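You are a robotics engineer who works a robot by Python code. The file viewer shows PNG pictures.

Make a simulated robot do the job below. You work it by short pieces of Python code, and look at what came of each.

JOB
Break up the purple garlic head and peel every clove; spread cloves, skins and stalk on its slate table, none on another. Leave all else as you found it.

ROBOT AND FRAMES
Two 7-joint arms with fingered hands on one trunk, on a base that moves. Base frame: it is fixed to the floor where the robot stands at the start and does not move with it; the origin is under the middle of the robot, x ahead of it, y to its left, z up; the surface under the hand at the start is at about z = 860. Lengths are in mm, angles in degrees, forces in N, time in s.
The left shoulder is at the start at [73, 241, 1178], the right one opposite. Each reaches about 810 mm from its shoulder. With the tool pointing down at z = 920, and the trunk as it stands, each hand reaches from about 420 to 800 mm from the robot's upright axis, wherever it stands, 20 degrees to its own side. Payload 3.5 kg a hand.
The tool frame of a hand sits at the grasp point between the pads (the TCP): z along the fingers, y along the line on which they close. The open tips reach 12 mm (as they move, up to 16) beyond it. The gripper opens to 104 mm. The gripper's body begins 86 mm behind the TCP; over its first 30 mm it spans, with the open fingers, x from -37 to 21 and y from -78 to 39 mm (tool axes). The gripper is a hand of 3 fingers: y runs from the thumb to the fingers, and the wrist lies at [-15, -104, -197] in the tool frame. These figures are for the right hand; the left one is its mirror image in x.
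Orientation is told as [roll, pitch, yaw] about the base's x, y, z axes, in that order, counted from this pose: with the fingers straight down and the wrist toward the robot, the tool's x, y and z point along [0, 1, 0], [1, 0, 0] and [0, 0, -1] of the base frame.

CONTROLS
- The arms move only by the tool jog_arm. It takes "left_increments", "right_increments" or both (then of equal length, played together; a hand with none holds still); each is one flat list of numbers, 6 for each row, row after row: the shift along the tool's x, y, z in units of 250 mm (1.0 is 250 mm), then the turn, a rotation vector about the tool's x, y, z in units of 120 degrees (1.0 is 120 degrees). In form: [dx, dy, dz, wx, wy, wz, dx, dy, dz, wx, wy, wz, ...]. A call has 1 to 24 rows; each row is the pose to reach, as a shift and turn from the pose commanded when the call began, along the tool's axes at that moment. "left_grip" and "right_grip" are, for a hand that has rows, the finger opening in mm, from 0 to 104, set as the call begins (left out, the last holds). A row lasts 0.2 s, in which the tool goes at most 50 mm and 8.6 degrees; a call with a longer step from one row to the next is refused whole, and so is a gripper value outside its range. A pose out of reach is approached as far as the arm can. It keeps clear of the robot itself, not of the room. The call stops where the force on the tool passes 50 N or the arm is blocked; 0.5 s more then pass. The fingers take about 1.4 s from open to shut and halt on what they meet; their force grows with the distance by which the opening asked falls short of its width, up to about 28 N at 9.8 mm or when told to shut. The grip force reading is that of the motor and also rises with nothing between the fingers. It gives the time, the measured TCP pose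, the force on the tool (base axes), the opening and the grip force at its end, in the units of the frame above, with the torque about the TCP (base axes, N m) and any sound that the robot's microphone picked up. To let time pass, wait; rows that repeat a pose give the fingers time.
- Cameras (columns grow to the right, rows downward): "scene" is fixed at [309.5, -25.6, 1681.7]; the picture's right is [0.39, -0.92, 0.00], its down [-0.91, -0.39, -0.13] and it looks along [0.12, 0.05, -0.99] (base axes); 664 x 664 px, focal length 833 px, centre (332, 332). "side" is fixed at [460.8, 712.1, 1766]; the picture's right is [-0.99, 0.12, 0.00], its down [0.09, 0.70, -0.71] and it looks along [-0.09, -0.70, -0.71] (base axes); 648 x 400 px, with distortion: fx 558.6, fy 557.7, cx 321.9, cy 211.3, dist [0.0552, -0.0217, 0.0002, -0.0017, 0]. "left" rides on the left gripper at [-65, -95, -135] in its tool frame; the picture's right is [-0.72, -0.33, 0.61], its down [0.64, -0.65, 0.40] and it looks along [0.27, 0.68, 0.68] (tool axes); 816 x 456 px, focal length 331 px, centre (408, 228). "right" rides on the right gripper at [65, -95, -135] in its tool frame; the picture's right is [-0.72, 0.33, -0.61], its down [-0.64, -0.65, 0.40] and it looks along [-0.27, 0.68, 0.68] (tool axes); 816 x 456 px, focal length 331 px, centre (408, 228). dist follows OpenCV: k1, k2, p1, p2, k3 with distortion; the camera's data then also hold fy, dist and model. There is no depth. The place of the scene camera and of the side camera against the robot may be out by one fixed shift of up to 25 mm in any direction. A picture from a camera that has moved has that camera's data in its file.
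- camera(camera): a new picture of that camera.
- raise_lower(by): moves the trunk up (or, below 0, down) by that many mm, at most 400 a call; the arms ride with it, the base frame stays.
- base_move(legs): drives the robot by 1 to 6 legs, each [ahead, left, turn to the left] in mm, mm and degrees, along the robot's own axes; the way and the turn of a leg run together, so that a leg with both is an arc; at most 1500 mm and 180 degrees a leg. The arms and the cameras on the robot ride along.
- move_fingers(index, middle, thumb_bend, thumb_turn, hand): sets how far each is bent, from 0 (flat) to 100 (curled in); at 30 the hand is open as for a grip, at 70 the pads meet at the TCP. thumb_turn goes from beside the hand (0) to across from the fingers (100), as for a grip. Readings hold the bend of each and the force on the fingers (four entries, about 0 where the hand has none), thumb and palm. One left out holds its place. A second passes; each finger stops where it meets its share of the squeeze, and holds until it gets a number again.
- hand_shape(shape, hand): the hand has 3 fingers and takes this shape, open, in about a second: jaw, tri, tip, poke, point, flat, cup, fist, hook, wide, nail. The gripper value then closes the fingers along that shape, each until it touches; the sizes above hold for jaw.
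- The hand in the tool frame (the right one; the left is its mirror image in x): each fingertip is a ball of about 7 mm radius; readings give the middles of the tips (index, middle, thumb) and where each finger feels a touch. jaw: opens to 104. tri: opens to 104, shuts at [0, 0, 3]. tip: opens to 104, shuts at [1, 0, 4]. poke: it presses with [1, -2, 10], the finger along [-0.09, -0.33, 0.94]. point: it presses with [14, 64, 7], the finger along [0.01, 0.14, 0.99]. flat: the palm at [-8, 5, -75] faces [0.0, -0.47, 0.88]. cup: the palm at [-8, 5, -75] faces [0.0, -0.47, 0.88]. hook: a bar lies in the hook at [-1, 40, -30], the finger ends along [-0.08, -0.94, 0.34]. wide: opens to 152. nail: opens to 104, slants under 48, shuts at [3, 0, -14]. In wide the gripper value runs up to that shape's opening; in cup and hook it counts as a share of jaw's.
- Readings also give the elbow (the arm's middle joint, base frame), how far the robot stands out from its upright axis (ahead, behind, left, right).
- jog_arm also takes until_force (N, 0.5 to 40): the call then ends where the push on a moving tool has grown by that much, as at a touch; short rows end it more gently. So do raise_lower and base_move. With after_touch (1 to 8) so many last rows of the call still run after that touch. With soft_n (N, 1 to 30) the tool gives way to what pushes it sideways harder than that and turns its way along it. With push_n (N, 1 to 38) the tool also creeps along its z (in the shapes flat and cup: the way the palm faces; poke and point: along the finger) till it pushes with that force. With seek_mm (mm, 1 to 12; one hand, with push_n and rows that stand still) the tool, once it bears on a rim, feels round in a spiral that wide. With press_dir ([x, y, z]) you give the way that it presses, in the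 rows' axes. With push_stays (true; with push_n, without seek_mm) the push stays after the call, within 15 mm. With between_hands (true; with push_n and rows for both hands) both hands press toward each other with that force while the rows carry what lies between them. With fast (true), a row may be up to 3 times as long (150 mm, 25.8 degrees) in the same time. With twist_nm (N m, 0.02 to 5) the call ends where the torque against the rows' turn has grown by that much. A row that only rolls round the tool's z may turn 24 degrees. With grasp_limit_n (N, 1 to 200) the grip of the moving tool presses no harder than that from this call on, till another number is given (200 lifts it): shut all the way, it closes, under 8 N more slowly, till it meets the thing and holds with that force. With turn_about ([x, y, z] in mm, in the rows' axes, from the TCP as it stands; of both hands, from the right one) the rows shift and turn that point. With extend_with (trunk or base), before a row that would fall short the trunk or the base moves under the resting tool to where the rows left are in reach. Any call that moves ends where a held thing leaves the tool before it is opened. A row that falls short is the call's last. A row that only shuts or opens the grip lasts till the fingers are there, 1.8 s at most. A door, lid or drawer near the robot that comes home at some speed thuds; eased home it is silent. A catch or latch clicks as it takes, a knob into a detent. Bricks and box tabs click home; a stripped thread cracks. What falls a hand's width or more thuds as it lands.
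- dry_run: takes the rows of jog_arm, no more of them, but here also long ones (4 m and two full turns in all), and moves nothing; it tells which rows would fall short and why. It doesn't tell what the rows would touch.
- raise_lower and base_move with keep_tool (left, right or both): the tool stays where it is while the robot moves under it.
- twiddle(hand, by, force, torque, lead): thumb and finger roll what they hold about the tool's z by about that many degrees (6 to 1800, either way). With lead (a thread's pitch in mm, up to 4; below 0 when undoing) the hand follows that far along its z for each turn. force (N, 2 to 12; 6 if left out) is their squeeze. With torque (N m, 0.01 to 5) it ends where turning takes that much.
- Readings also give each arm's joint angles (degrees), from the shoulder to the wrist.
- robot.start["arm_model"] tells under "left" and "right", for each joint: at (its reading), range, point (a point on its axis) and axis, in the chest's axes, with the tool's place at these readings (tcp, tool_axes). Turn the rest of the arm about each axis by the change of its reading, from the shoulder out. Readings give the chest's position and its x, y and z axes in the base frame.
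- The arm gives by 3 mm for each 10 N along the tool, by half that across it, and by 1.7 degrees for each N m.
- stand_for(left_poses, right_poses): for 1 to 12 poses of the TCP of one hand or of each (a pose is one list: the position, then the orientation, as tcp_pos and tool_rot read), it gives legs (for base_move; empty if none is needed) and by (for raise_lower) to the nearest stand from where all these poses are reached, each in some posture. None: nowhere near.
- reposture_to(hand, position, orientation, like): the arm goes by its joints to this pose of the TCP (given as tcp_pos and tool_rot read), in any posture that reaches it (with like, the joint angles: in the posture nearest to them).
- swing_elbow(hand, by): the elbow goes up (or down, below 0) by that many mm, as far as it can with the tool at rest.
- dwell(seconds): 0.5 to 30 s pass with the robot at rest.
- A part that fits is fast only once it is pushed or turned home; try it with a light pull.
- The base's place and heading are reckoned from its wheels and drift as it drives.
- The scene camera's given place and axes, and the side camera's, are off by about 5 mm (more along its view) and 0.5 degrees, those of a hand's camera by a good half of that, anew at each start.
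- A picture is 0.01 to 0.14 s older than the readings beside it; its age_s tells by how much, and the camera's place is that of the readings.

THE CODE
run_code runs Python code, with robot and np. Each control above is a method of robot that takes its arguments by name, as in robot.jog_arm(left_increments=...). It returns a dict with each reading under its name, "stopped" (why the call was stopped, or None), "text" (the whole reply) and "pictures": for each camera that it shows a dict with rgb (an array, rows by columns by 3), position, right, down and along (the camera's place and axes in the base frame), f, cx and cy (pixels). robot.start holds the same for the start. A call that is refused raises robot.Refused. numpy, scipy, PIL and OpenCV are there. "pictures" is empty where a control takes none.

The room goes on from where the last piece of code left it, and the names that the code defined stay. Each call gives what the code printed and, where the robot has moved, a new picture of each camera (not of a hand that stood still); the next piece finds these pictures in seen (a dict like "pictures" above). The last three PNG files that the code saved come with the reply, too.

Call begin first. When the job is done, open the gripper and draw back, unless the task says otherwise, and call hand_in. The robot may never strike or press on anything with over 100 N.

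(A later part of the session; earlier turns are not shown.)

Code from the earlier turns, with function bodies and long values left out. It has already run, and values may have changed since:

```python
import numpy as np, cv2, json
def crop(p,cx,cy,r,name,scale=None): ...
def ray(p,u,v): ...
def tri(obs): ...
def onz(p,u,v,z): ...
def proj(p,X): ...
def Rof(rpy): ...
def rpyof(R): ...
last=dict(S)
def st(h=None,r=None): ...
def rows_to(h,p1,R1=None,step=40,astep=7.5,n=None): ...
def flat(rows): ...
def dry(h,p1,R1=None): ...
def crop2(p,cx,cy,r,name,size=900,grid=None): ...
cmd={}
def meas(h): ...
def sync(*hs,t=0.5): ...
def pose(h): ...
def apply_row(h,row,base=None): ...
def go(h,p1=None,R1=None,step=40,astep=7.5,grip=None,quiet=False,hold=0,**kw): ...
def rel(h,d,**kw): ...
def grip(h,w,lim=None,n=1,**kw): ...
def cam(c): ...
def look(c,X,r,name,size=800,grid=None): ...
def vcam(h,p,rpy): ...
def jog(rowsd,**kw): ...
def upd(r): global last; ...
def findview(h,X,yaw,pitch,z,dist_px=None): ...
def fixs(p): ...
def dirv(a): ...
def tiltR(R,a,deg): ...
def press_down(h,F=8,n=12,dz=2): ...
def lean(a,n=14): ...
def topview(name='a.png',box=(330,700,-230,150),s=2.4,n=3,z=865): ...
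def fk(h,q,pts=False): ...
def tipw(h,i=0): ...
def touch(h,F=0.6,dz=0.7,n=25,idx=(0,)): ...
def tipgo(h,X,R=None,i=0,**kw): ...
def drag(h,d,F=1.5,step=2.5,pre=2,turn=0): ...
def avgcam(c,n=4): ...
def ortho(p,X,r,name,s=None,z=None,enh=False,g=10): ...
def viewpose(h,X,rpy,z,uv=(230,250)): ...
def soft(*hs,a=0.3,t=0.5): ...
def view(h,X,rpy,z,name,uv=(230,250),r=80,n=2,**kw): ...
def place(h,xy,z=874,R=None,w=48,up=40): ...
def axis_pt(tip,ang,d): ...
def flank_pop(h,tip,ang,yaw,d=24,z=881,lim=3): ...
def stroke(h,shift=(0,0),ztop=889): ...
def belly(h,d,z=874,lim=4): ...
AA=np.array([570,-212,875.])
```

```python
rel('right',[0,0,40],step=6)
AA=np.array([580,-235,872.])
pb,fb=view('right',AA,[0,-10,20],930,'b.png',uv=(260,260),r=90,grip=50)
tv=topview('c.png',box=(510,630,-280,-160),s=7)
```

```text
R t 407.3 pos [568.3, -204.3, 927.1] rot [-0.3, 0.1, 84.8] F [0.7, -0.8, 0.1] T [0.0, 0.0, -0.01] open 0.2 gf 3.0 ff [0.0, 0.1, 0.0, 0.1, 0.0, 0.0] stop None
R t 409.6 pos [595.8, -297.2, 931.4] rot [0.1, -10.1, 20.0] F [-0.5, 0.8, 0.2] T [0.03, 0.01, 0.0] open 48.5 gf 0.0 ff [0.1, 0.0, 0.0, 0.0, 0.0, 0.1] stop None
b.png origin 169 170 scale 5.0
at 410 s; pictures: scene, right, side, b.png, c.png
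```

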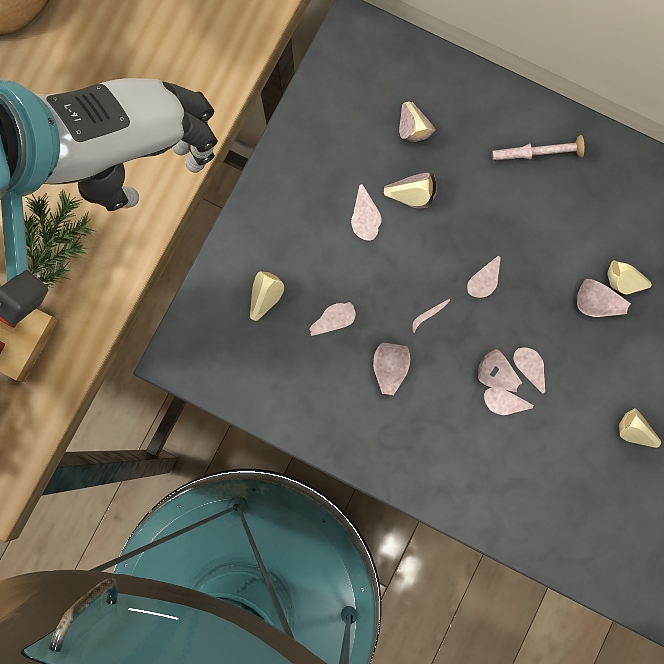

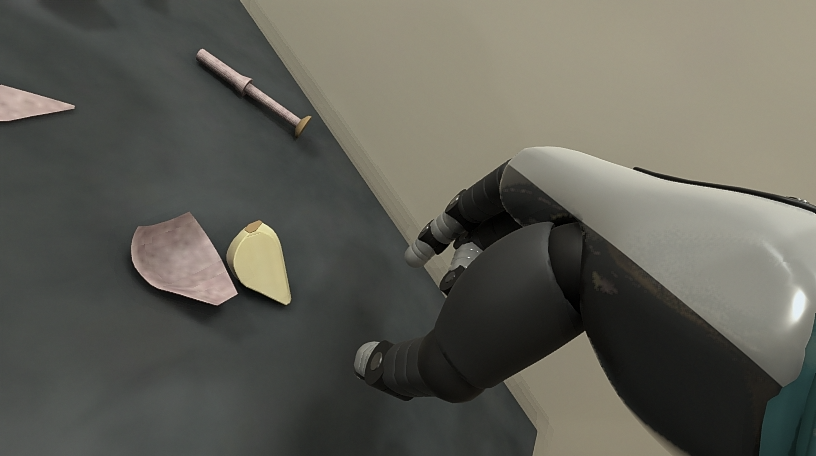

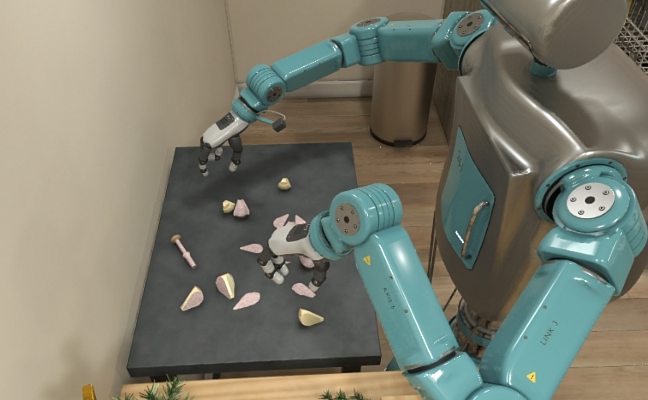

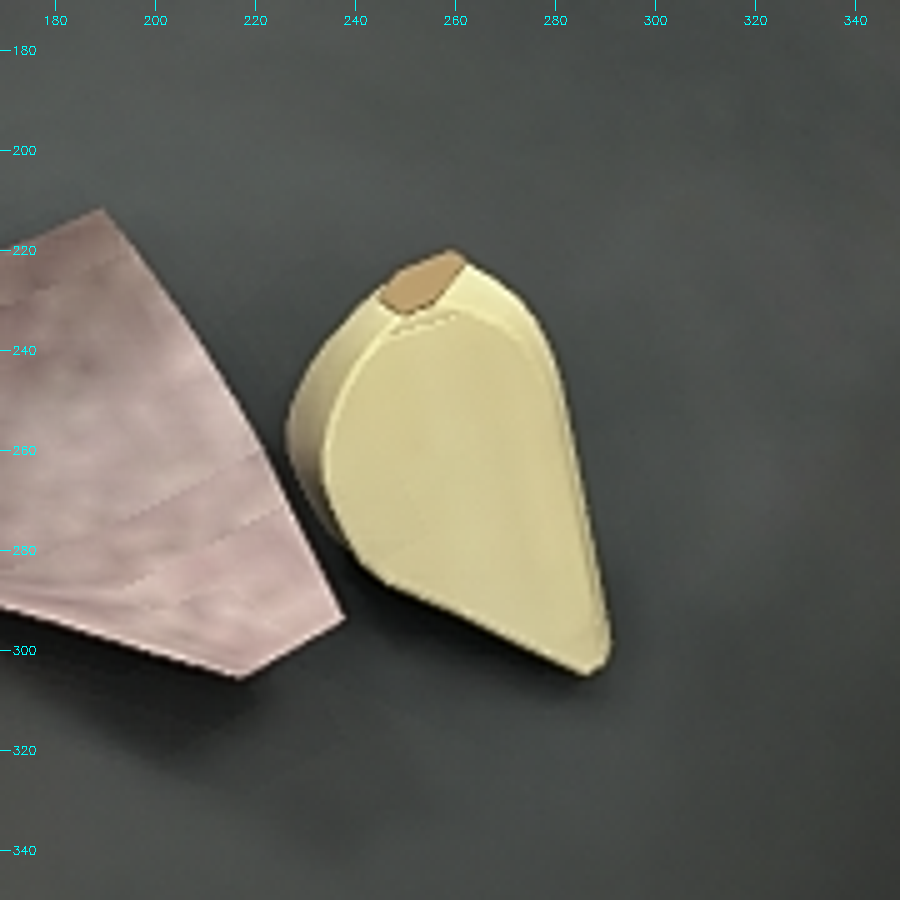

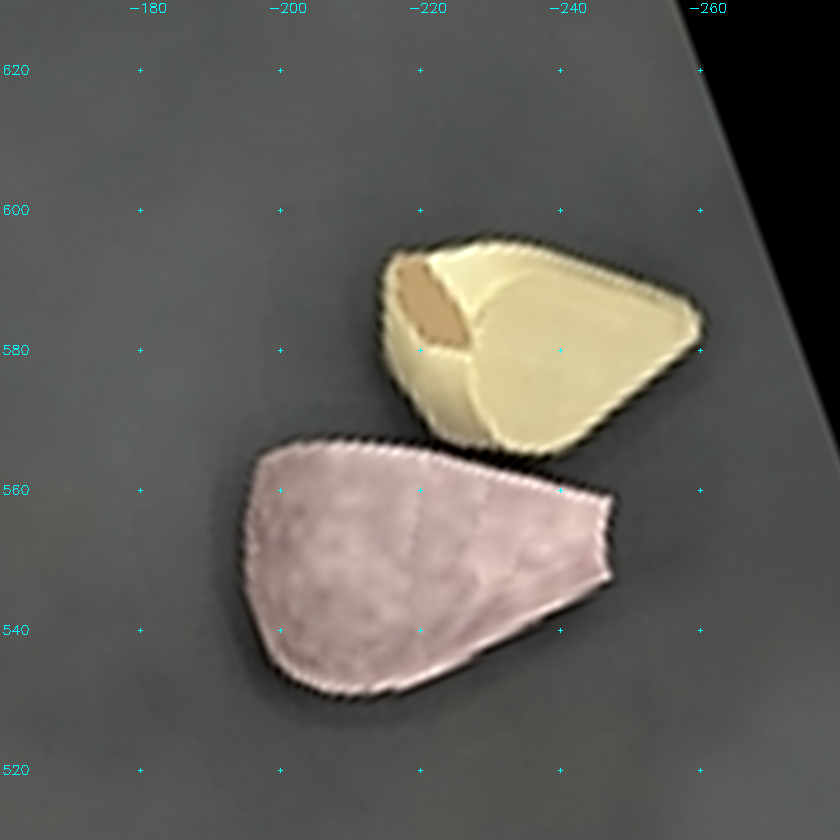

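```python
r=upd(robot.hand_shape(shape='poke',hand='right'))
go('right',[580,-205,925],[0,0,10],hold=3); soft('right'); print(last['right_fingertips'])
TIP=np.array([3.0,1.5,3.0])
def tgo(h,X,R=None,**kw):
    R=cmd[h][1] if R is None else (Rof(R) if np.shape(R)==(3,) else R)
    t=TIP*[1 if h=='right' else -1,1,1]
    return go(h,np.array(X,float)-R@t,R,**kw)
tgo('right',[579,-201,871],step=8,hold=1)
tgo('right',[590,-255,871],step=3)
rel('right',[0,3,3],step=3)
rel('right',[0,0,50],step=10)
r=upd(robot.hand_shape(shape='tip',hand='right'))
go('right',[560,-150,950],[0,0,20],grip=44)
tv=topview('c.png',box=(540,700,-60,100),s=6)
```

```text
R t 413.1 pos [580.7, -204.4, 925.0] rot [0.0, -0.1, 10.0] F [-0.8, 0.6, 0.3] T [-0.01, 0.03, 0.02] open 0.0 gf 0.0 ff [0.1, 0.1, 0.0, 0.0, 0.1, 0.0] stop None
[[1.4, -1.0, 3.9], [-8.9, -4.7, -47.6], [6.2, -3.8, -40.9]]
R t 415.6 pos [578.6, -204.8, 873.6] rot [0.0, -0.1, 10.0] F [-0.1, -0.3, 0.5] T [-0.01, 0.0, 0.0] open 0.0 gf 0.1 ff [0.1, 0.0, 0.0, 0.0, 0.0, 0.0] stop None
R t 419.7 pos [587.9, -259.0, 873.9] rot [0.0, -0.1, 10.0] F [-0.6, -0.2, 0.0] T [0.01, 0.01, -0.02] open 0.0 gf 0.1 ff [0.1, 0.1, 0.0, 0.0, 0.0, 0.0] stop None
R t 420.4 pos [589.7, -254.6, 877.1] rot [0.0, -0.1, 10.0] F [0.2, 0.4, 0.7] T [0.0, 0.01, 0.0] open 0.0 gf 0.0 ff [0.0, 0.1, 0.0, 0.1, 0.0, 0.0] stop None
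R t 422.0 pos [589.0, -254.4, 928.1] rot [0.0, -0.1, 10.0] F [0.2, 0.2, -0.2] T [-0.02, -0.02, 0.0] open 0.0 gf 0.0 ff [0.0, 0.0, 0.0, 0.0, 0.1, 0.0] stop None
R t 424.1 pos [560.3, -150.9, 950.6] rot [0.1, 0.3, 20.1] F [-0.2, 1.1, 0.7] T [0.0, 0.01, 0.03] open 49.2 gf 2.0 ff [0.0, 0.1, 0.1, 0.0, 0.0, 0.1] stop None
at 424 s; pictures: scene, right, side, c.png
```

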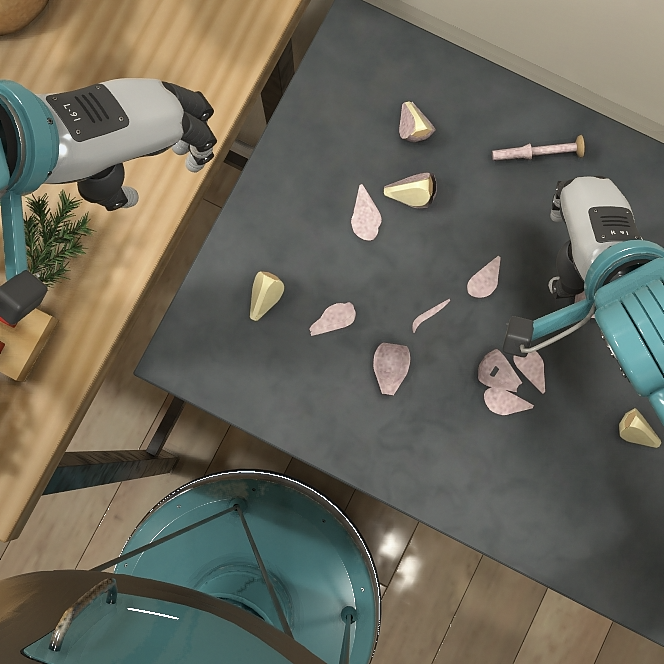

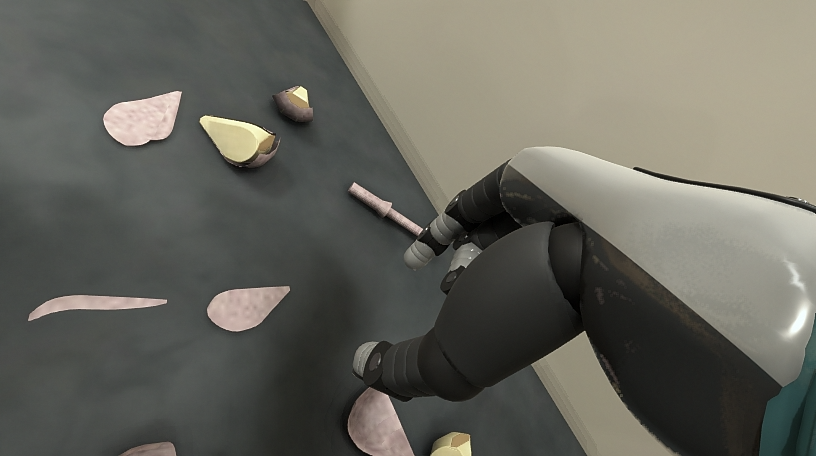

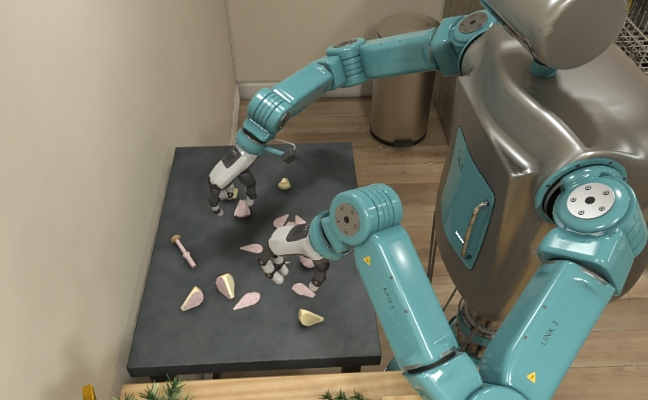

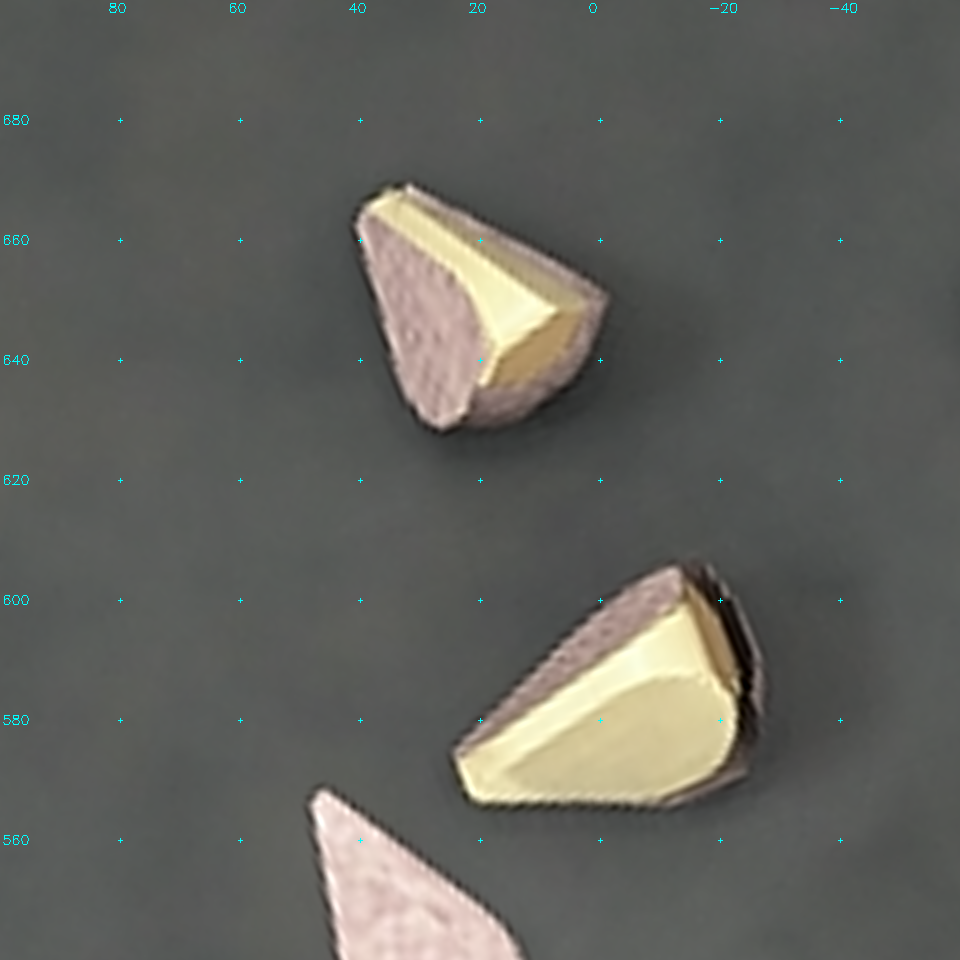

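```python
r=flank_pop('right',[571,22],112,22)
```

```text
R t 426.1 pos [580.1, 1.0, 920.3] rot [-0.1, 0.3, 22.0] F [0.9, -0.1, -0.6] T [0.0, 0.02, 0.02] open 44.3 gf 0.0 ff [0.0, 0.1, 0.1, 0.1, 0.1, 0.0] stop None
R t 427.9 pos [580.3, 0.2, 880.7] rot [-0.1, 0.4, 22.0] F [0.3, -0.8, 0.4] T [0.0, -0.01, 0.03] open 44.3 gf 0.1 ff [0.1, 0.0, 0.0, 0.0, 0.0, 0.0] stop None
a.png origin 319 226 scale 5.714285714285714
   NOTE 429.9 ['heard: pop']
R t 429.9 pos [580.2, 0.3, 881.0] rot [0.0, 0.3, 22.0] F [-0.5, 0.2, -0.1] T [0.02, 0.0, 0.06] open 11.7 gf 3.0 ff [2.1, 0.0, 0.1, 0.0, 2.2, 0.0] stop None
   tips [[0.4, 10.4, 3.3], [-9.0, -3.8, -51.5], [-0.1, -14.4, 2.8]] touch [[-0.7, 6.5, 5.0], None, [-1.8, -7.5, 4.6]]
b.png origin 319 227 scale 5.714285714285714
at 430 s; pictures: scene, right, side, a.png, b.png
```

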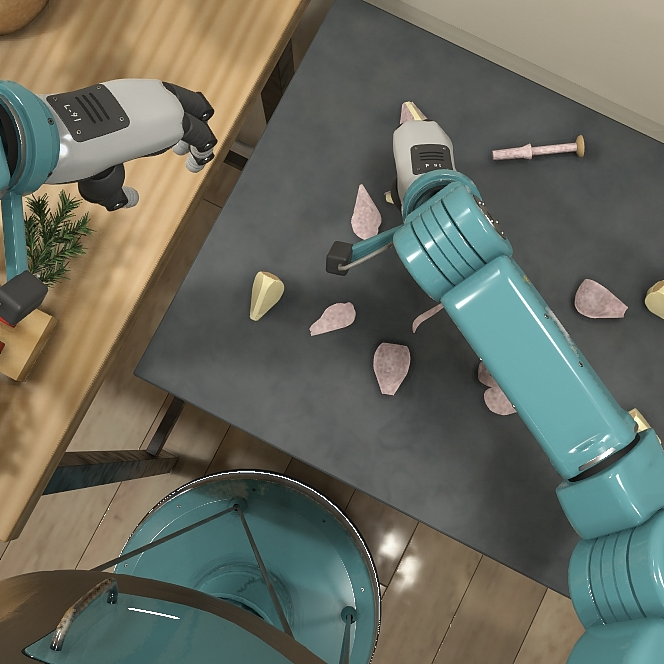

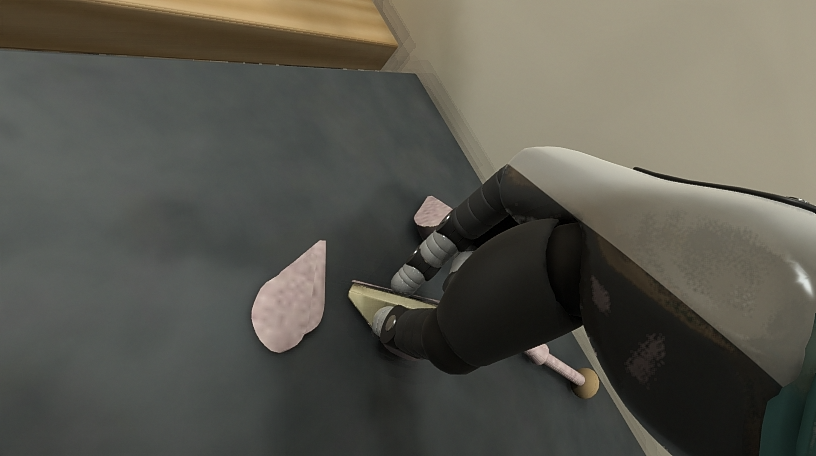

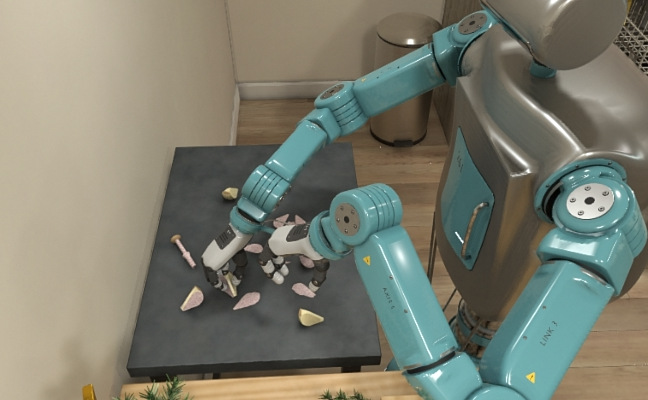

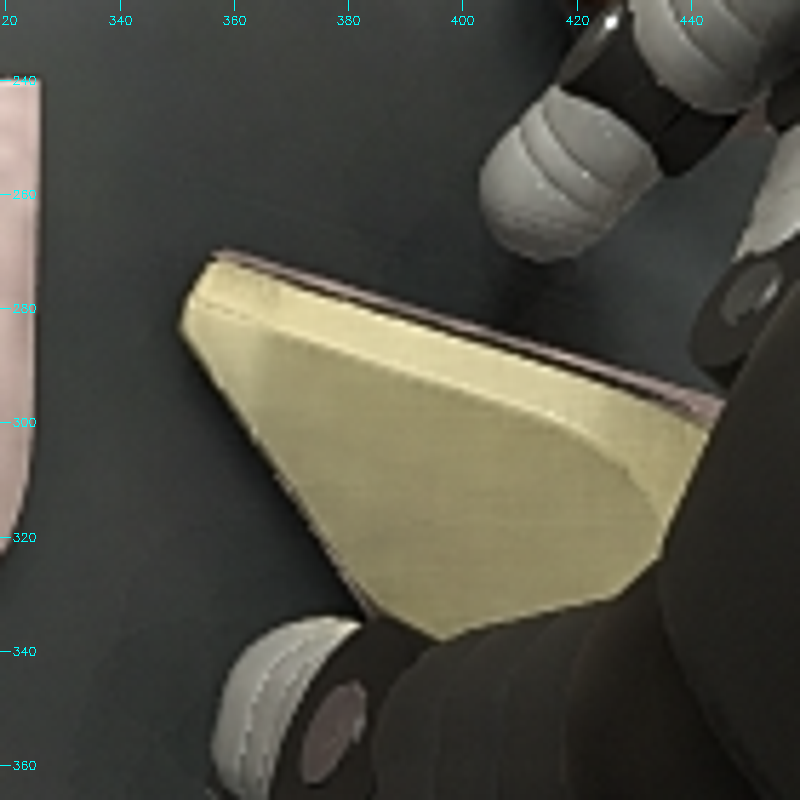

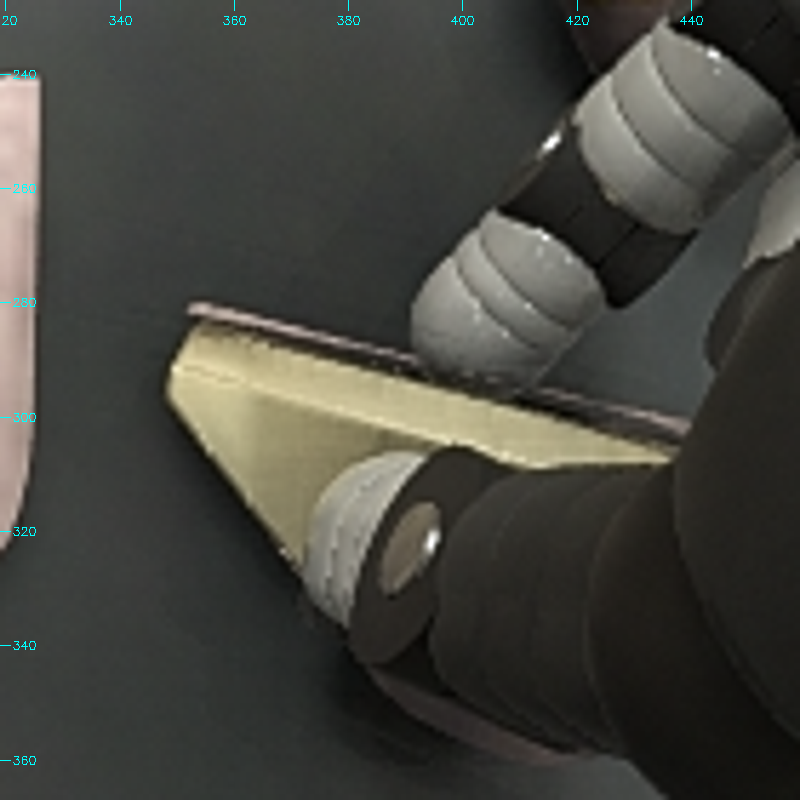

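```python
stroke('right',shift=-2*dirv(112)[:2]-0.5*dirv(22)[:2])
```

```text
R t 431.6 pos [580.3, 0.3, 880.8] rot [0.0, 0.3, 22.0] F [-0.1, -0.4, -0.1] T [0.01, -0.01, -0.02] open 36.0 gf 0.2 ff [0.1, 0.1, 0.1, 0.1, 0.0, 0.1] stop None
   tips [[-0.1, 25.0, 4.0], [-8.8, -2.6, -46.2], [-0.3, -26.7, 3.1]] touch None
R t 432.6 pos [579.5, -2.8, 889.6] rot [0.1, 0.2, 21.9] F [-0.2, 0.1, 0.7] T [0.01, 0.03, 0.0] open 36.0 gf 0.1 ff [0.0, 0.0, 0.0, 0.0, 0.0, 0.1] stop None
a.png origin 312 229 scale 5.714285714285714
R t 434.8 pos [579.3, -2.4, 889.9] rot [0.1, 0.2, 22.1] F [-0.5, 1.4, 0.7] T [0.02, 0.0, 0.03] open 0.0 gf 2.1 ff [2.4, 0.1, 0.0, 0.0, 2.6, 0.0] stop None
   tips [[0.2, 8.8, 3.8], [-9.6, -2.7, -49.6], [-0.1, -8.0, 3.2]] touch [[-2.0, 5.2, 6.8], None, [-1.8, -3.6, 6.8]]
b.png origin 312 230 scale 5.714285714285714
R t 436.9 pos [579.9, -2.4, 885.3] rot [0.1, 0.2, 22.1] F [-0.7, 0.0, 1.7] T [0.0, -0.01, 0.0] open 5.0 gf 0.1 ff [0.8, 0.0, 0.0, 0.1, 0.8, 0.0] stop None
R t 438.7 pos [580.3, -4.0, 882.2] rot [-0.1, 0.1, 22.0] F [0.4, 0.7, 3.0] T [0.01, -0.03, -0.02] open 13.0 gf 0.1 ff [2.1, 0.1, 0.0, 0.0, 0.4, 0.0] stop None
R t 440.2 pos [579.2, -2.8, 876.8] rot [0.1, 0.2, 22.1] F [0.3, -0.6, -0.1] T [0.02, -0.03, 0.0] open 19.5 gf 0.0 ff [0.0, 0.0, 0.1, 0.2, 0.1, 0.0] stop None
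R t 441.4 pos [581.1, -3.1, 875.6] rot [0.1, 0.2, 22.1] F [0.4, -0.9, 0.3] T [-0.01, -0.02, -0.02] open 22.6 gf 0.1 ff [0.0, 0.0, 0.1, 0.0, 0.1, 0.0] stop None
c.png origin 327 222 scale 5.714285714285714
at 441 s; pictures: scene, right, side, a.png, b.png, c.png
```

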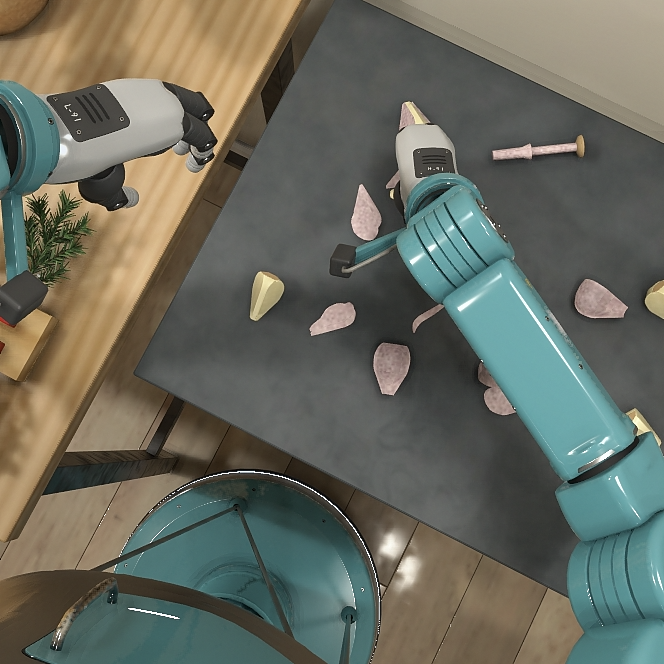

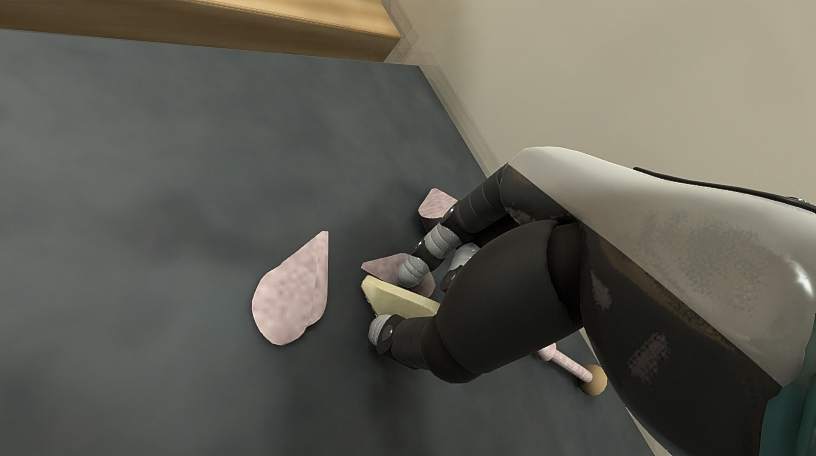

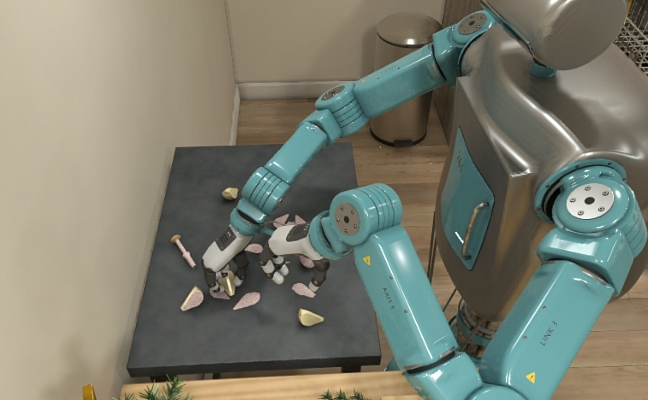

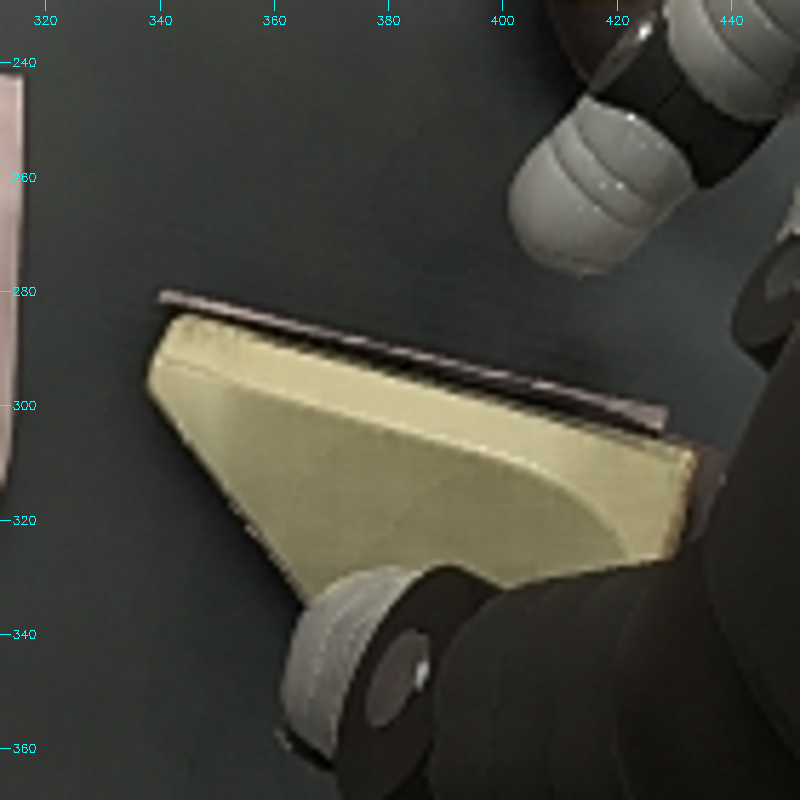

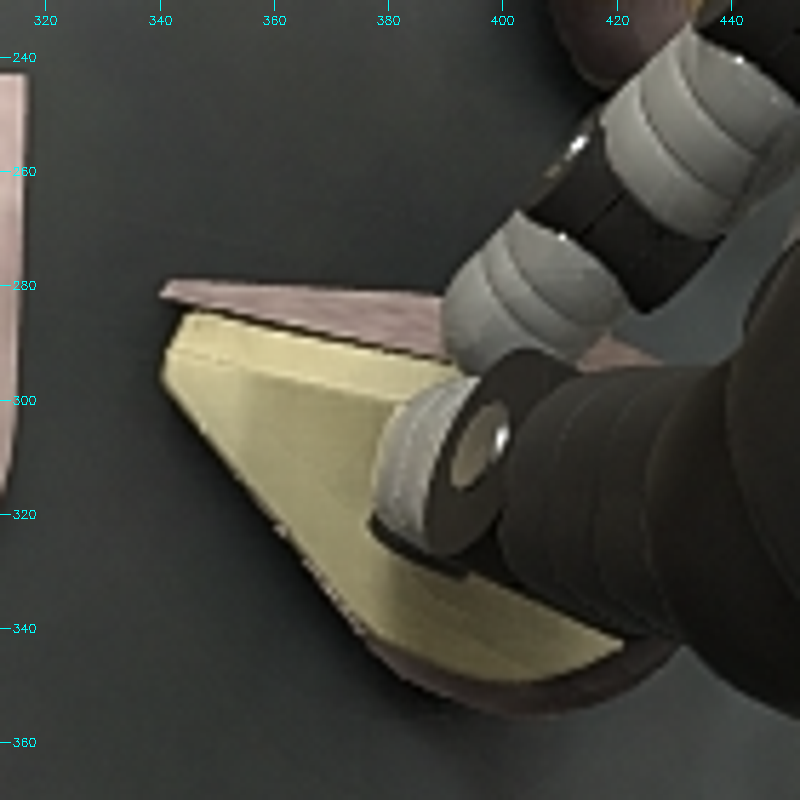

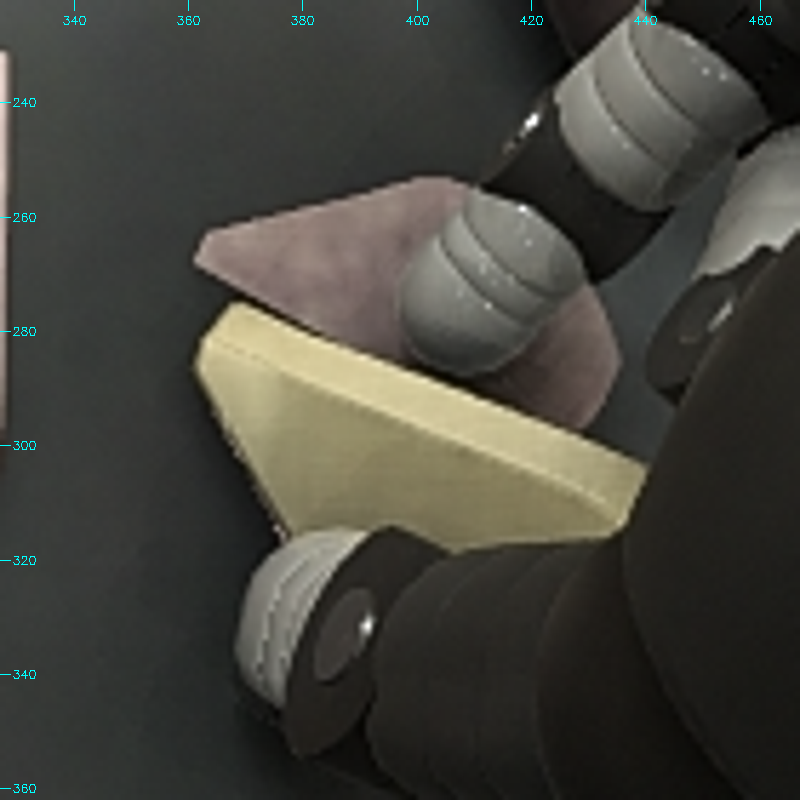

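```python
rel('right',[0,0,45],step=8,grip=30)
EE=np.array([582,-8,872.])
pb,fb=view('right',EE,[0,-10,45],930,'b.png',uv=(200,260),r=90,grip=50)
tv=topview('c.png',box=(540,680,-70,70),s=6.5)
```

```text
R t 443.0 pos [581.3, -2.0, 919.0] rot [0.1, 0.2, 21.8] F [-0.1, -0.7, 0.9] T [-0.02, -0.03, -0.01] open 31.5 gf 0.2 ff [0.0, 0.0, 0.0, 0.0, 0.0, 0.1] stop None
R t 444.3 pos [652.8, -59.7, 929.4] rot [0.4, -9.8, 44.9] F [0.3, -0.3, 0.5] T [0.01, 0.04, 0.0] open 50.4 gf 0.1 ff [0.0, 0.0, 0.0, 0.0, 0.0, 0.1] stop None
b.png origin 111 169 scale 5.0
at 445 s; pictures: scene, right, side, b.png, c.png
```

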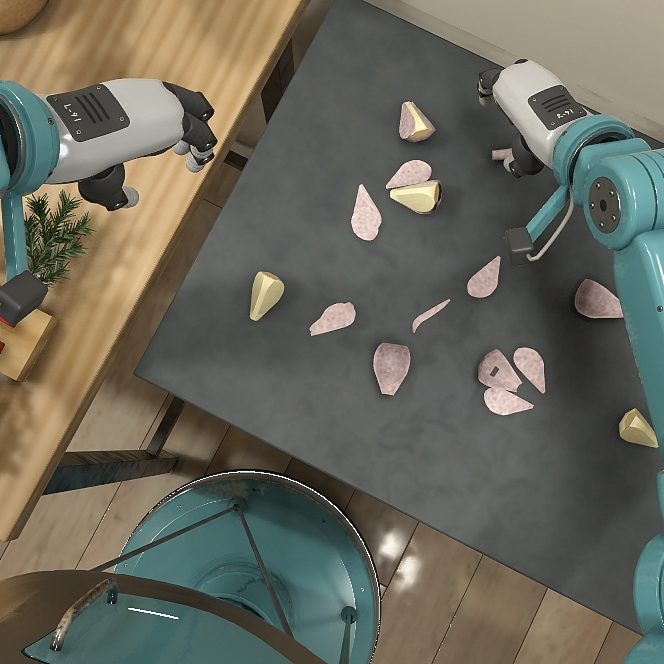

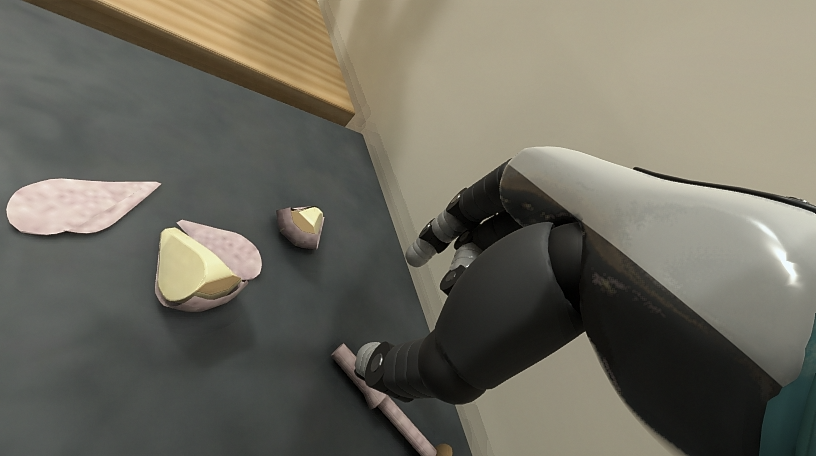

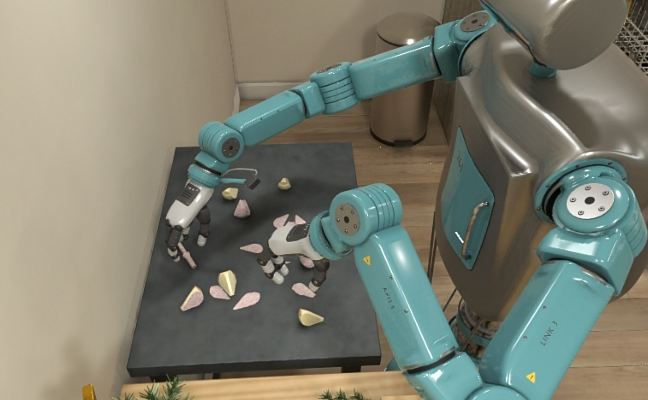

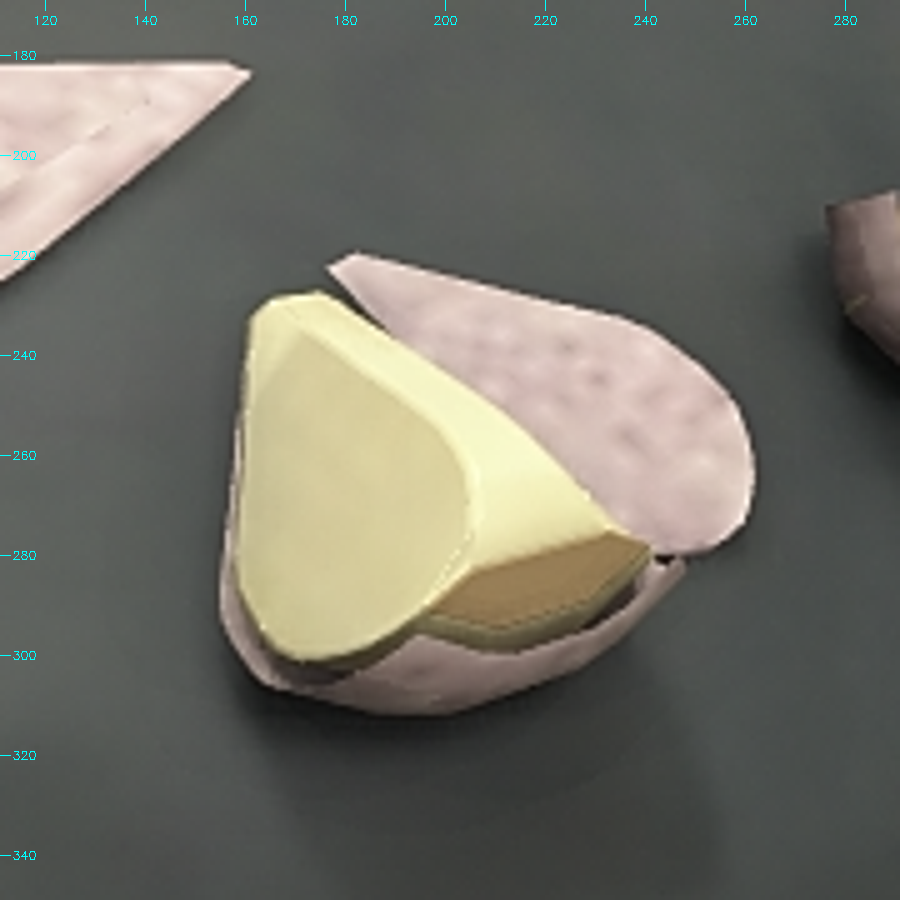

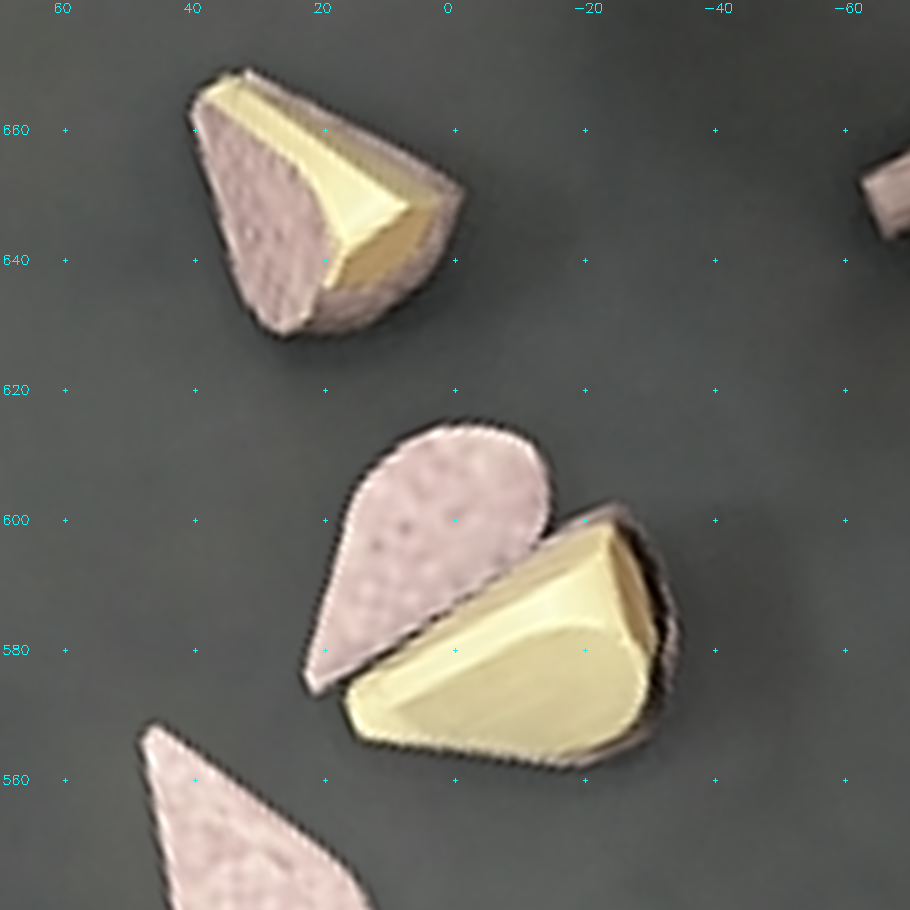

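```python
def belly2(h,c,yaw,z=874.5,lim=4):
    go(h,[c[0],c[1],918],[0,0,yaw],grip=48,hold=2,step=25); soft(h)
    go(h,[c[0],c[1],z],None,step=6,hold=1)
    X=np.r_[c[:2],872]
    look(h,X,70,'a.png',grid=20)
    r=grip(h,0,lim=lim,n=3)
    if r['stopped']: return
    r=go(h,cmd[h][0]+[0,0,8],None,step=1.5)
    look(h,X,70,'b.png',grid=20)
    if not r['stopped']:
        r=go(h,cmd[h][0]+[0,0,26],None,step=3)
        look(h,X+[0,0,15],80,'c.png',grid=20)
belly2('right',[581,-18],17)
```

```text
R t 446.4 pos [581.2, -18.3, 916.2] rot [-0.1, 0.1, 16.8] F [-0.5, 1.3, -0.5] T [0.01, 0.04, -0.01] open 48.4 gf 0.0 ff [0.1, 0.1, 0.1, 0.0, 0.0, 0.1] stop None
R t 448.9 pos [581.0, -18.4, 875.1] rot [-0.1, 0.1, 16.8] F [0.8, 0.5, 0.5] T [-0.03, 0.02, 0.02] open 48.4 gf 0.1 ff [0.0, 0.1, 0.0, 0.0, 0.1, 0.1] stop None
a.png origin 325 221 scale 5.714285714285714
R t 451.1 pos [581.1, -18.5, 875.6] rot [-0.1, 0.1, 16.8] F [0.1, -0.4, 0.9] T [0.0, 0.0, -0.02] open 26.8 gf 2.8 ff [1.7, 0.1, 0.1, 0.0, 1.6, 0.1] stop None
   tips [[0.1, 18.7, 3.9], [-9.2, -2.9, -52.9], [-0.1, -21.5, 2.8]] touch [[-1.1, 14.2, 6.2], None, [-3.0, -16.4, 5.3]]
R t 452.4 pos [581.7, -16.7, 883.2] rot [0.0, 0.0, 16.9] F [0.0, 0.0, 0.2] T [0.0, 0.01, 0.01] open 21.4 gf 2.8 ff [0.3, 0.1, 0.0, 0.0, 0.3, 0.0] stop None
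b.png origin 316 229 scale 5.714285714285714
   NOTE 453.5 ['stopped in row 3 (right hand): the held thing left the tool; the commanded pose is now the measured one']
R t 453.5 pos [580.6, -18.4, 887.0] rot [-0.1, 0.1, 16.8] F [-0.1, -0.6, 1.3] T [0.02, 0.01, 0.01] open 12.2 gf 0.0 ff [0.3, 0.0, 0.0, 0.1, 0.4, 0.0] stop stopped in row 3 (right hand): the held thing left the tool; the commanded pose is now the measured one
c.png origin 321 209 scale 5.0
at 453 s; pictures: scene, right, side, a.png, b.png, c.png
```

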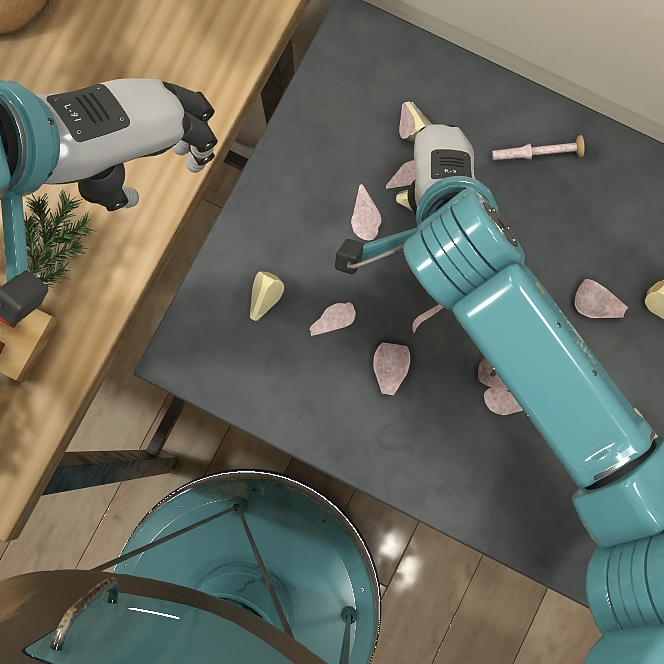

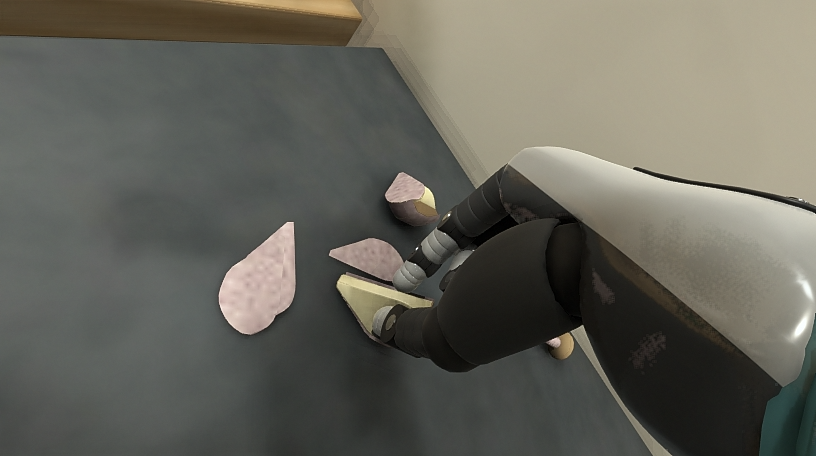

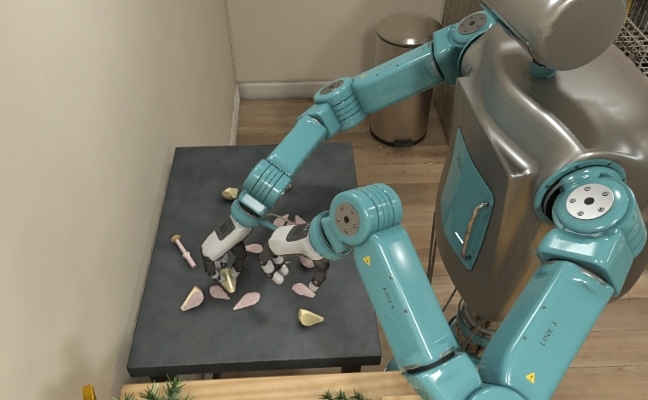

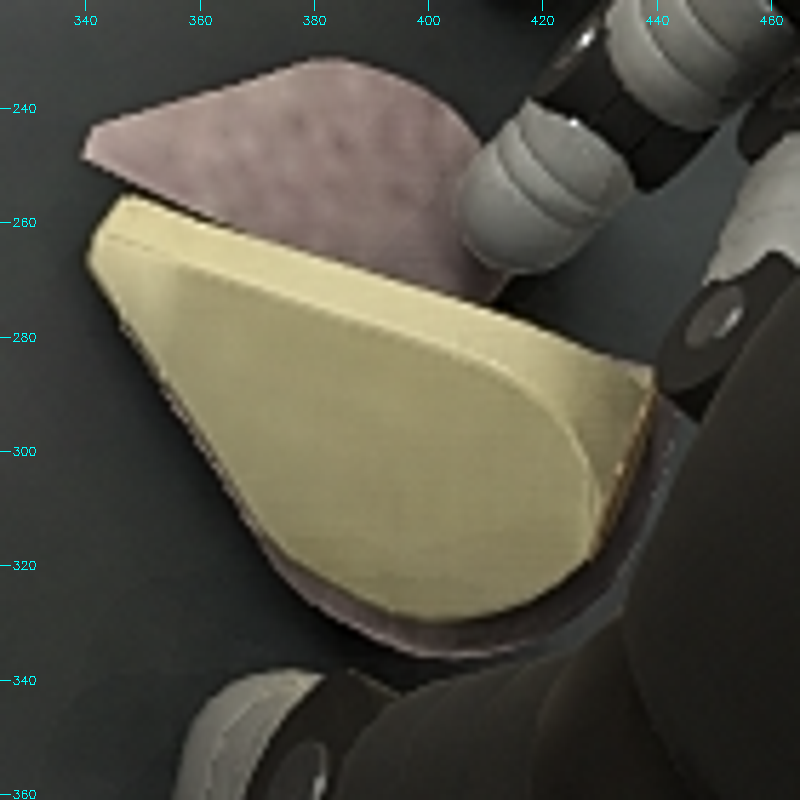

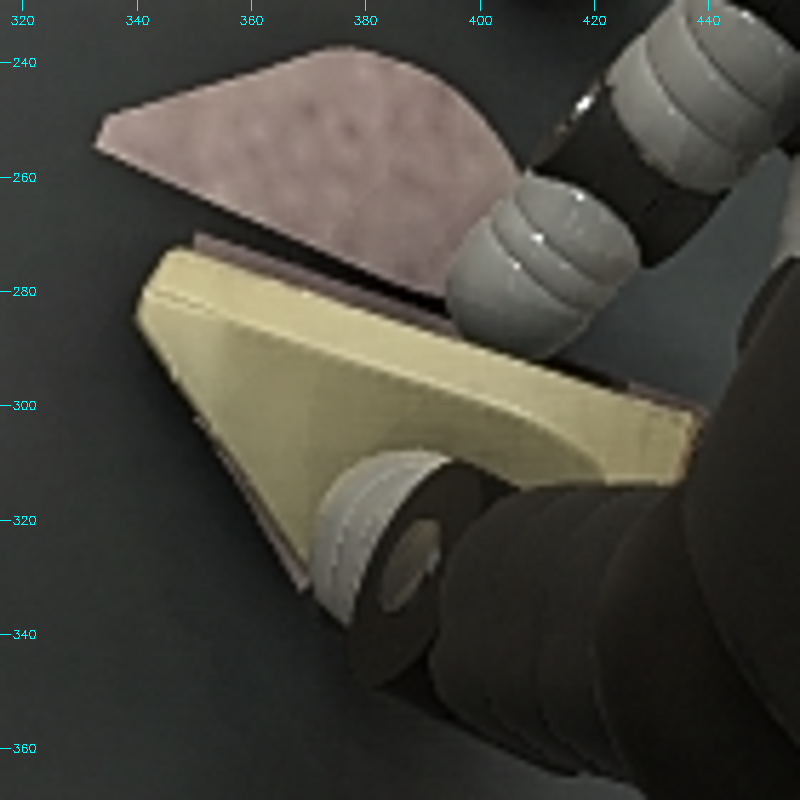

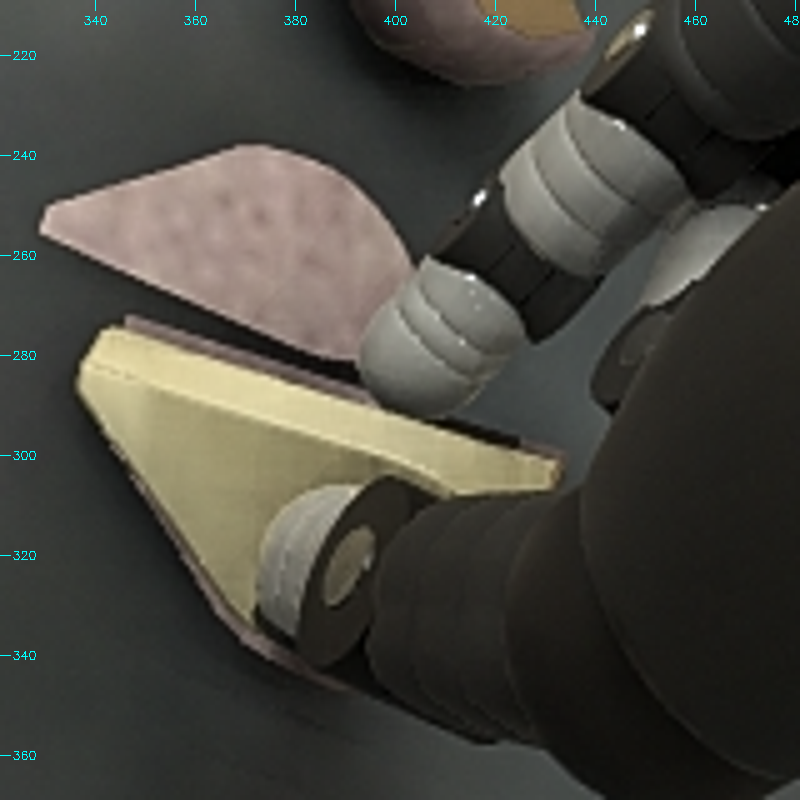

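```python
grip('right',40,n=2)
rel('right',[0,0,35],step=8)
EE=np.array([582,-14,872.])
pb,fb=view('right',EE,[0,-15,17],925,'b.png',uv=(200,260),r=90,grip=50)
tv=topview('c.png',box=(540,640,-70,30),s=8)
```

```text
R t 454.5 pos [580.5, -18.3, 886.9] rot [-0.1, 0.1, 16.8] F [-0.1, 0.7, 0.6] T [0.0, -0.01, -0.01] open 40.1 gf 0.0 ff [0.0, 0.0, 0.0, 0.1, 0.0, 0.0] stop None
   tips [[0.2, 27.5, 4.1], [-7.5, -2.8, -46.9], [-0.1, -28.7, 2.8]] touch None
R t 456.0 pos [580.6, -17.9, 921.4] rot [0.0, 0.1, 16.9] F [-0.2, -0.4, 0.9] T [-0.01, 0.01, 0.03] open 40.7 gf 0.0 ff [0.0, 0.0, 0.0, 0.0, 0.1, 0.0] stop None
R t 457.3 pos [619.2, -89.7, 924.5] rot [-0.1, -15.0, 17.0] F [-0.1, -0.6, 0.2] T [-0.01, 0.01, -0.01] open 48.5 gf 0.1 ff [0.2, 0.0, 0.0, 0.1, 0.0, 0.0] stop None
b.png origin 116 169 scale 5.0
at 458 s; pictures: scene, right, side, b.png, c.png
```

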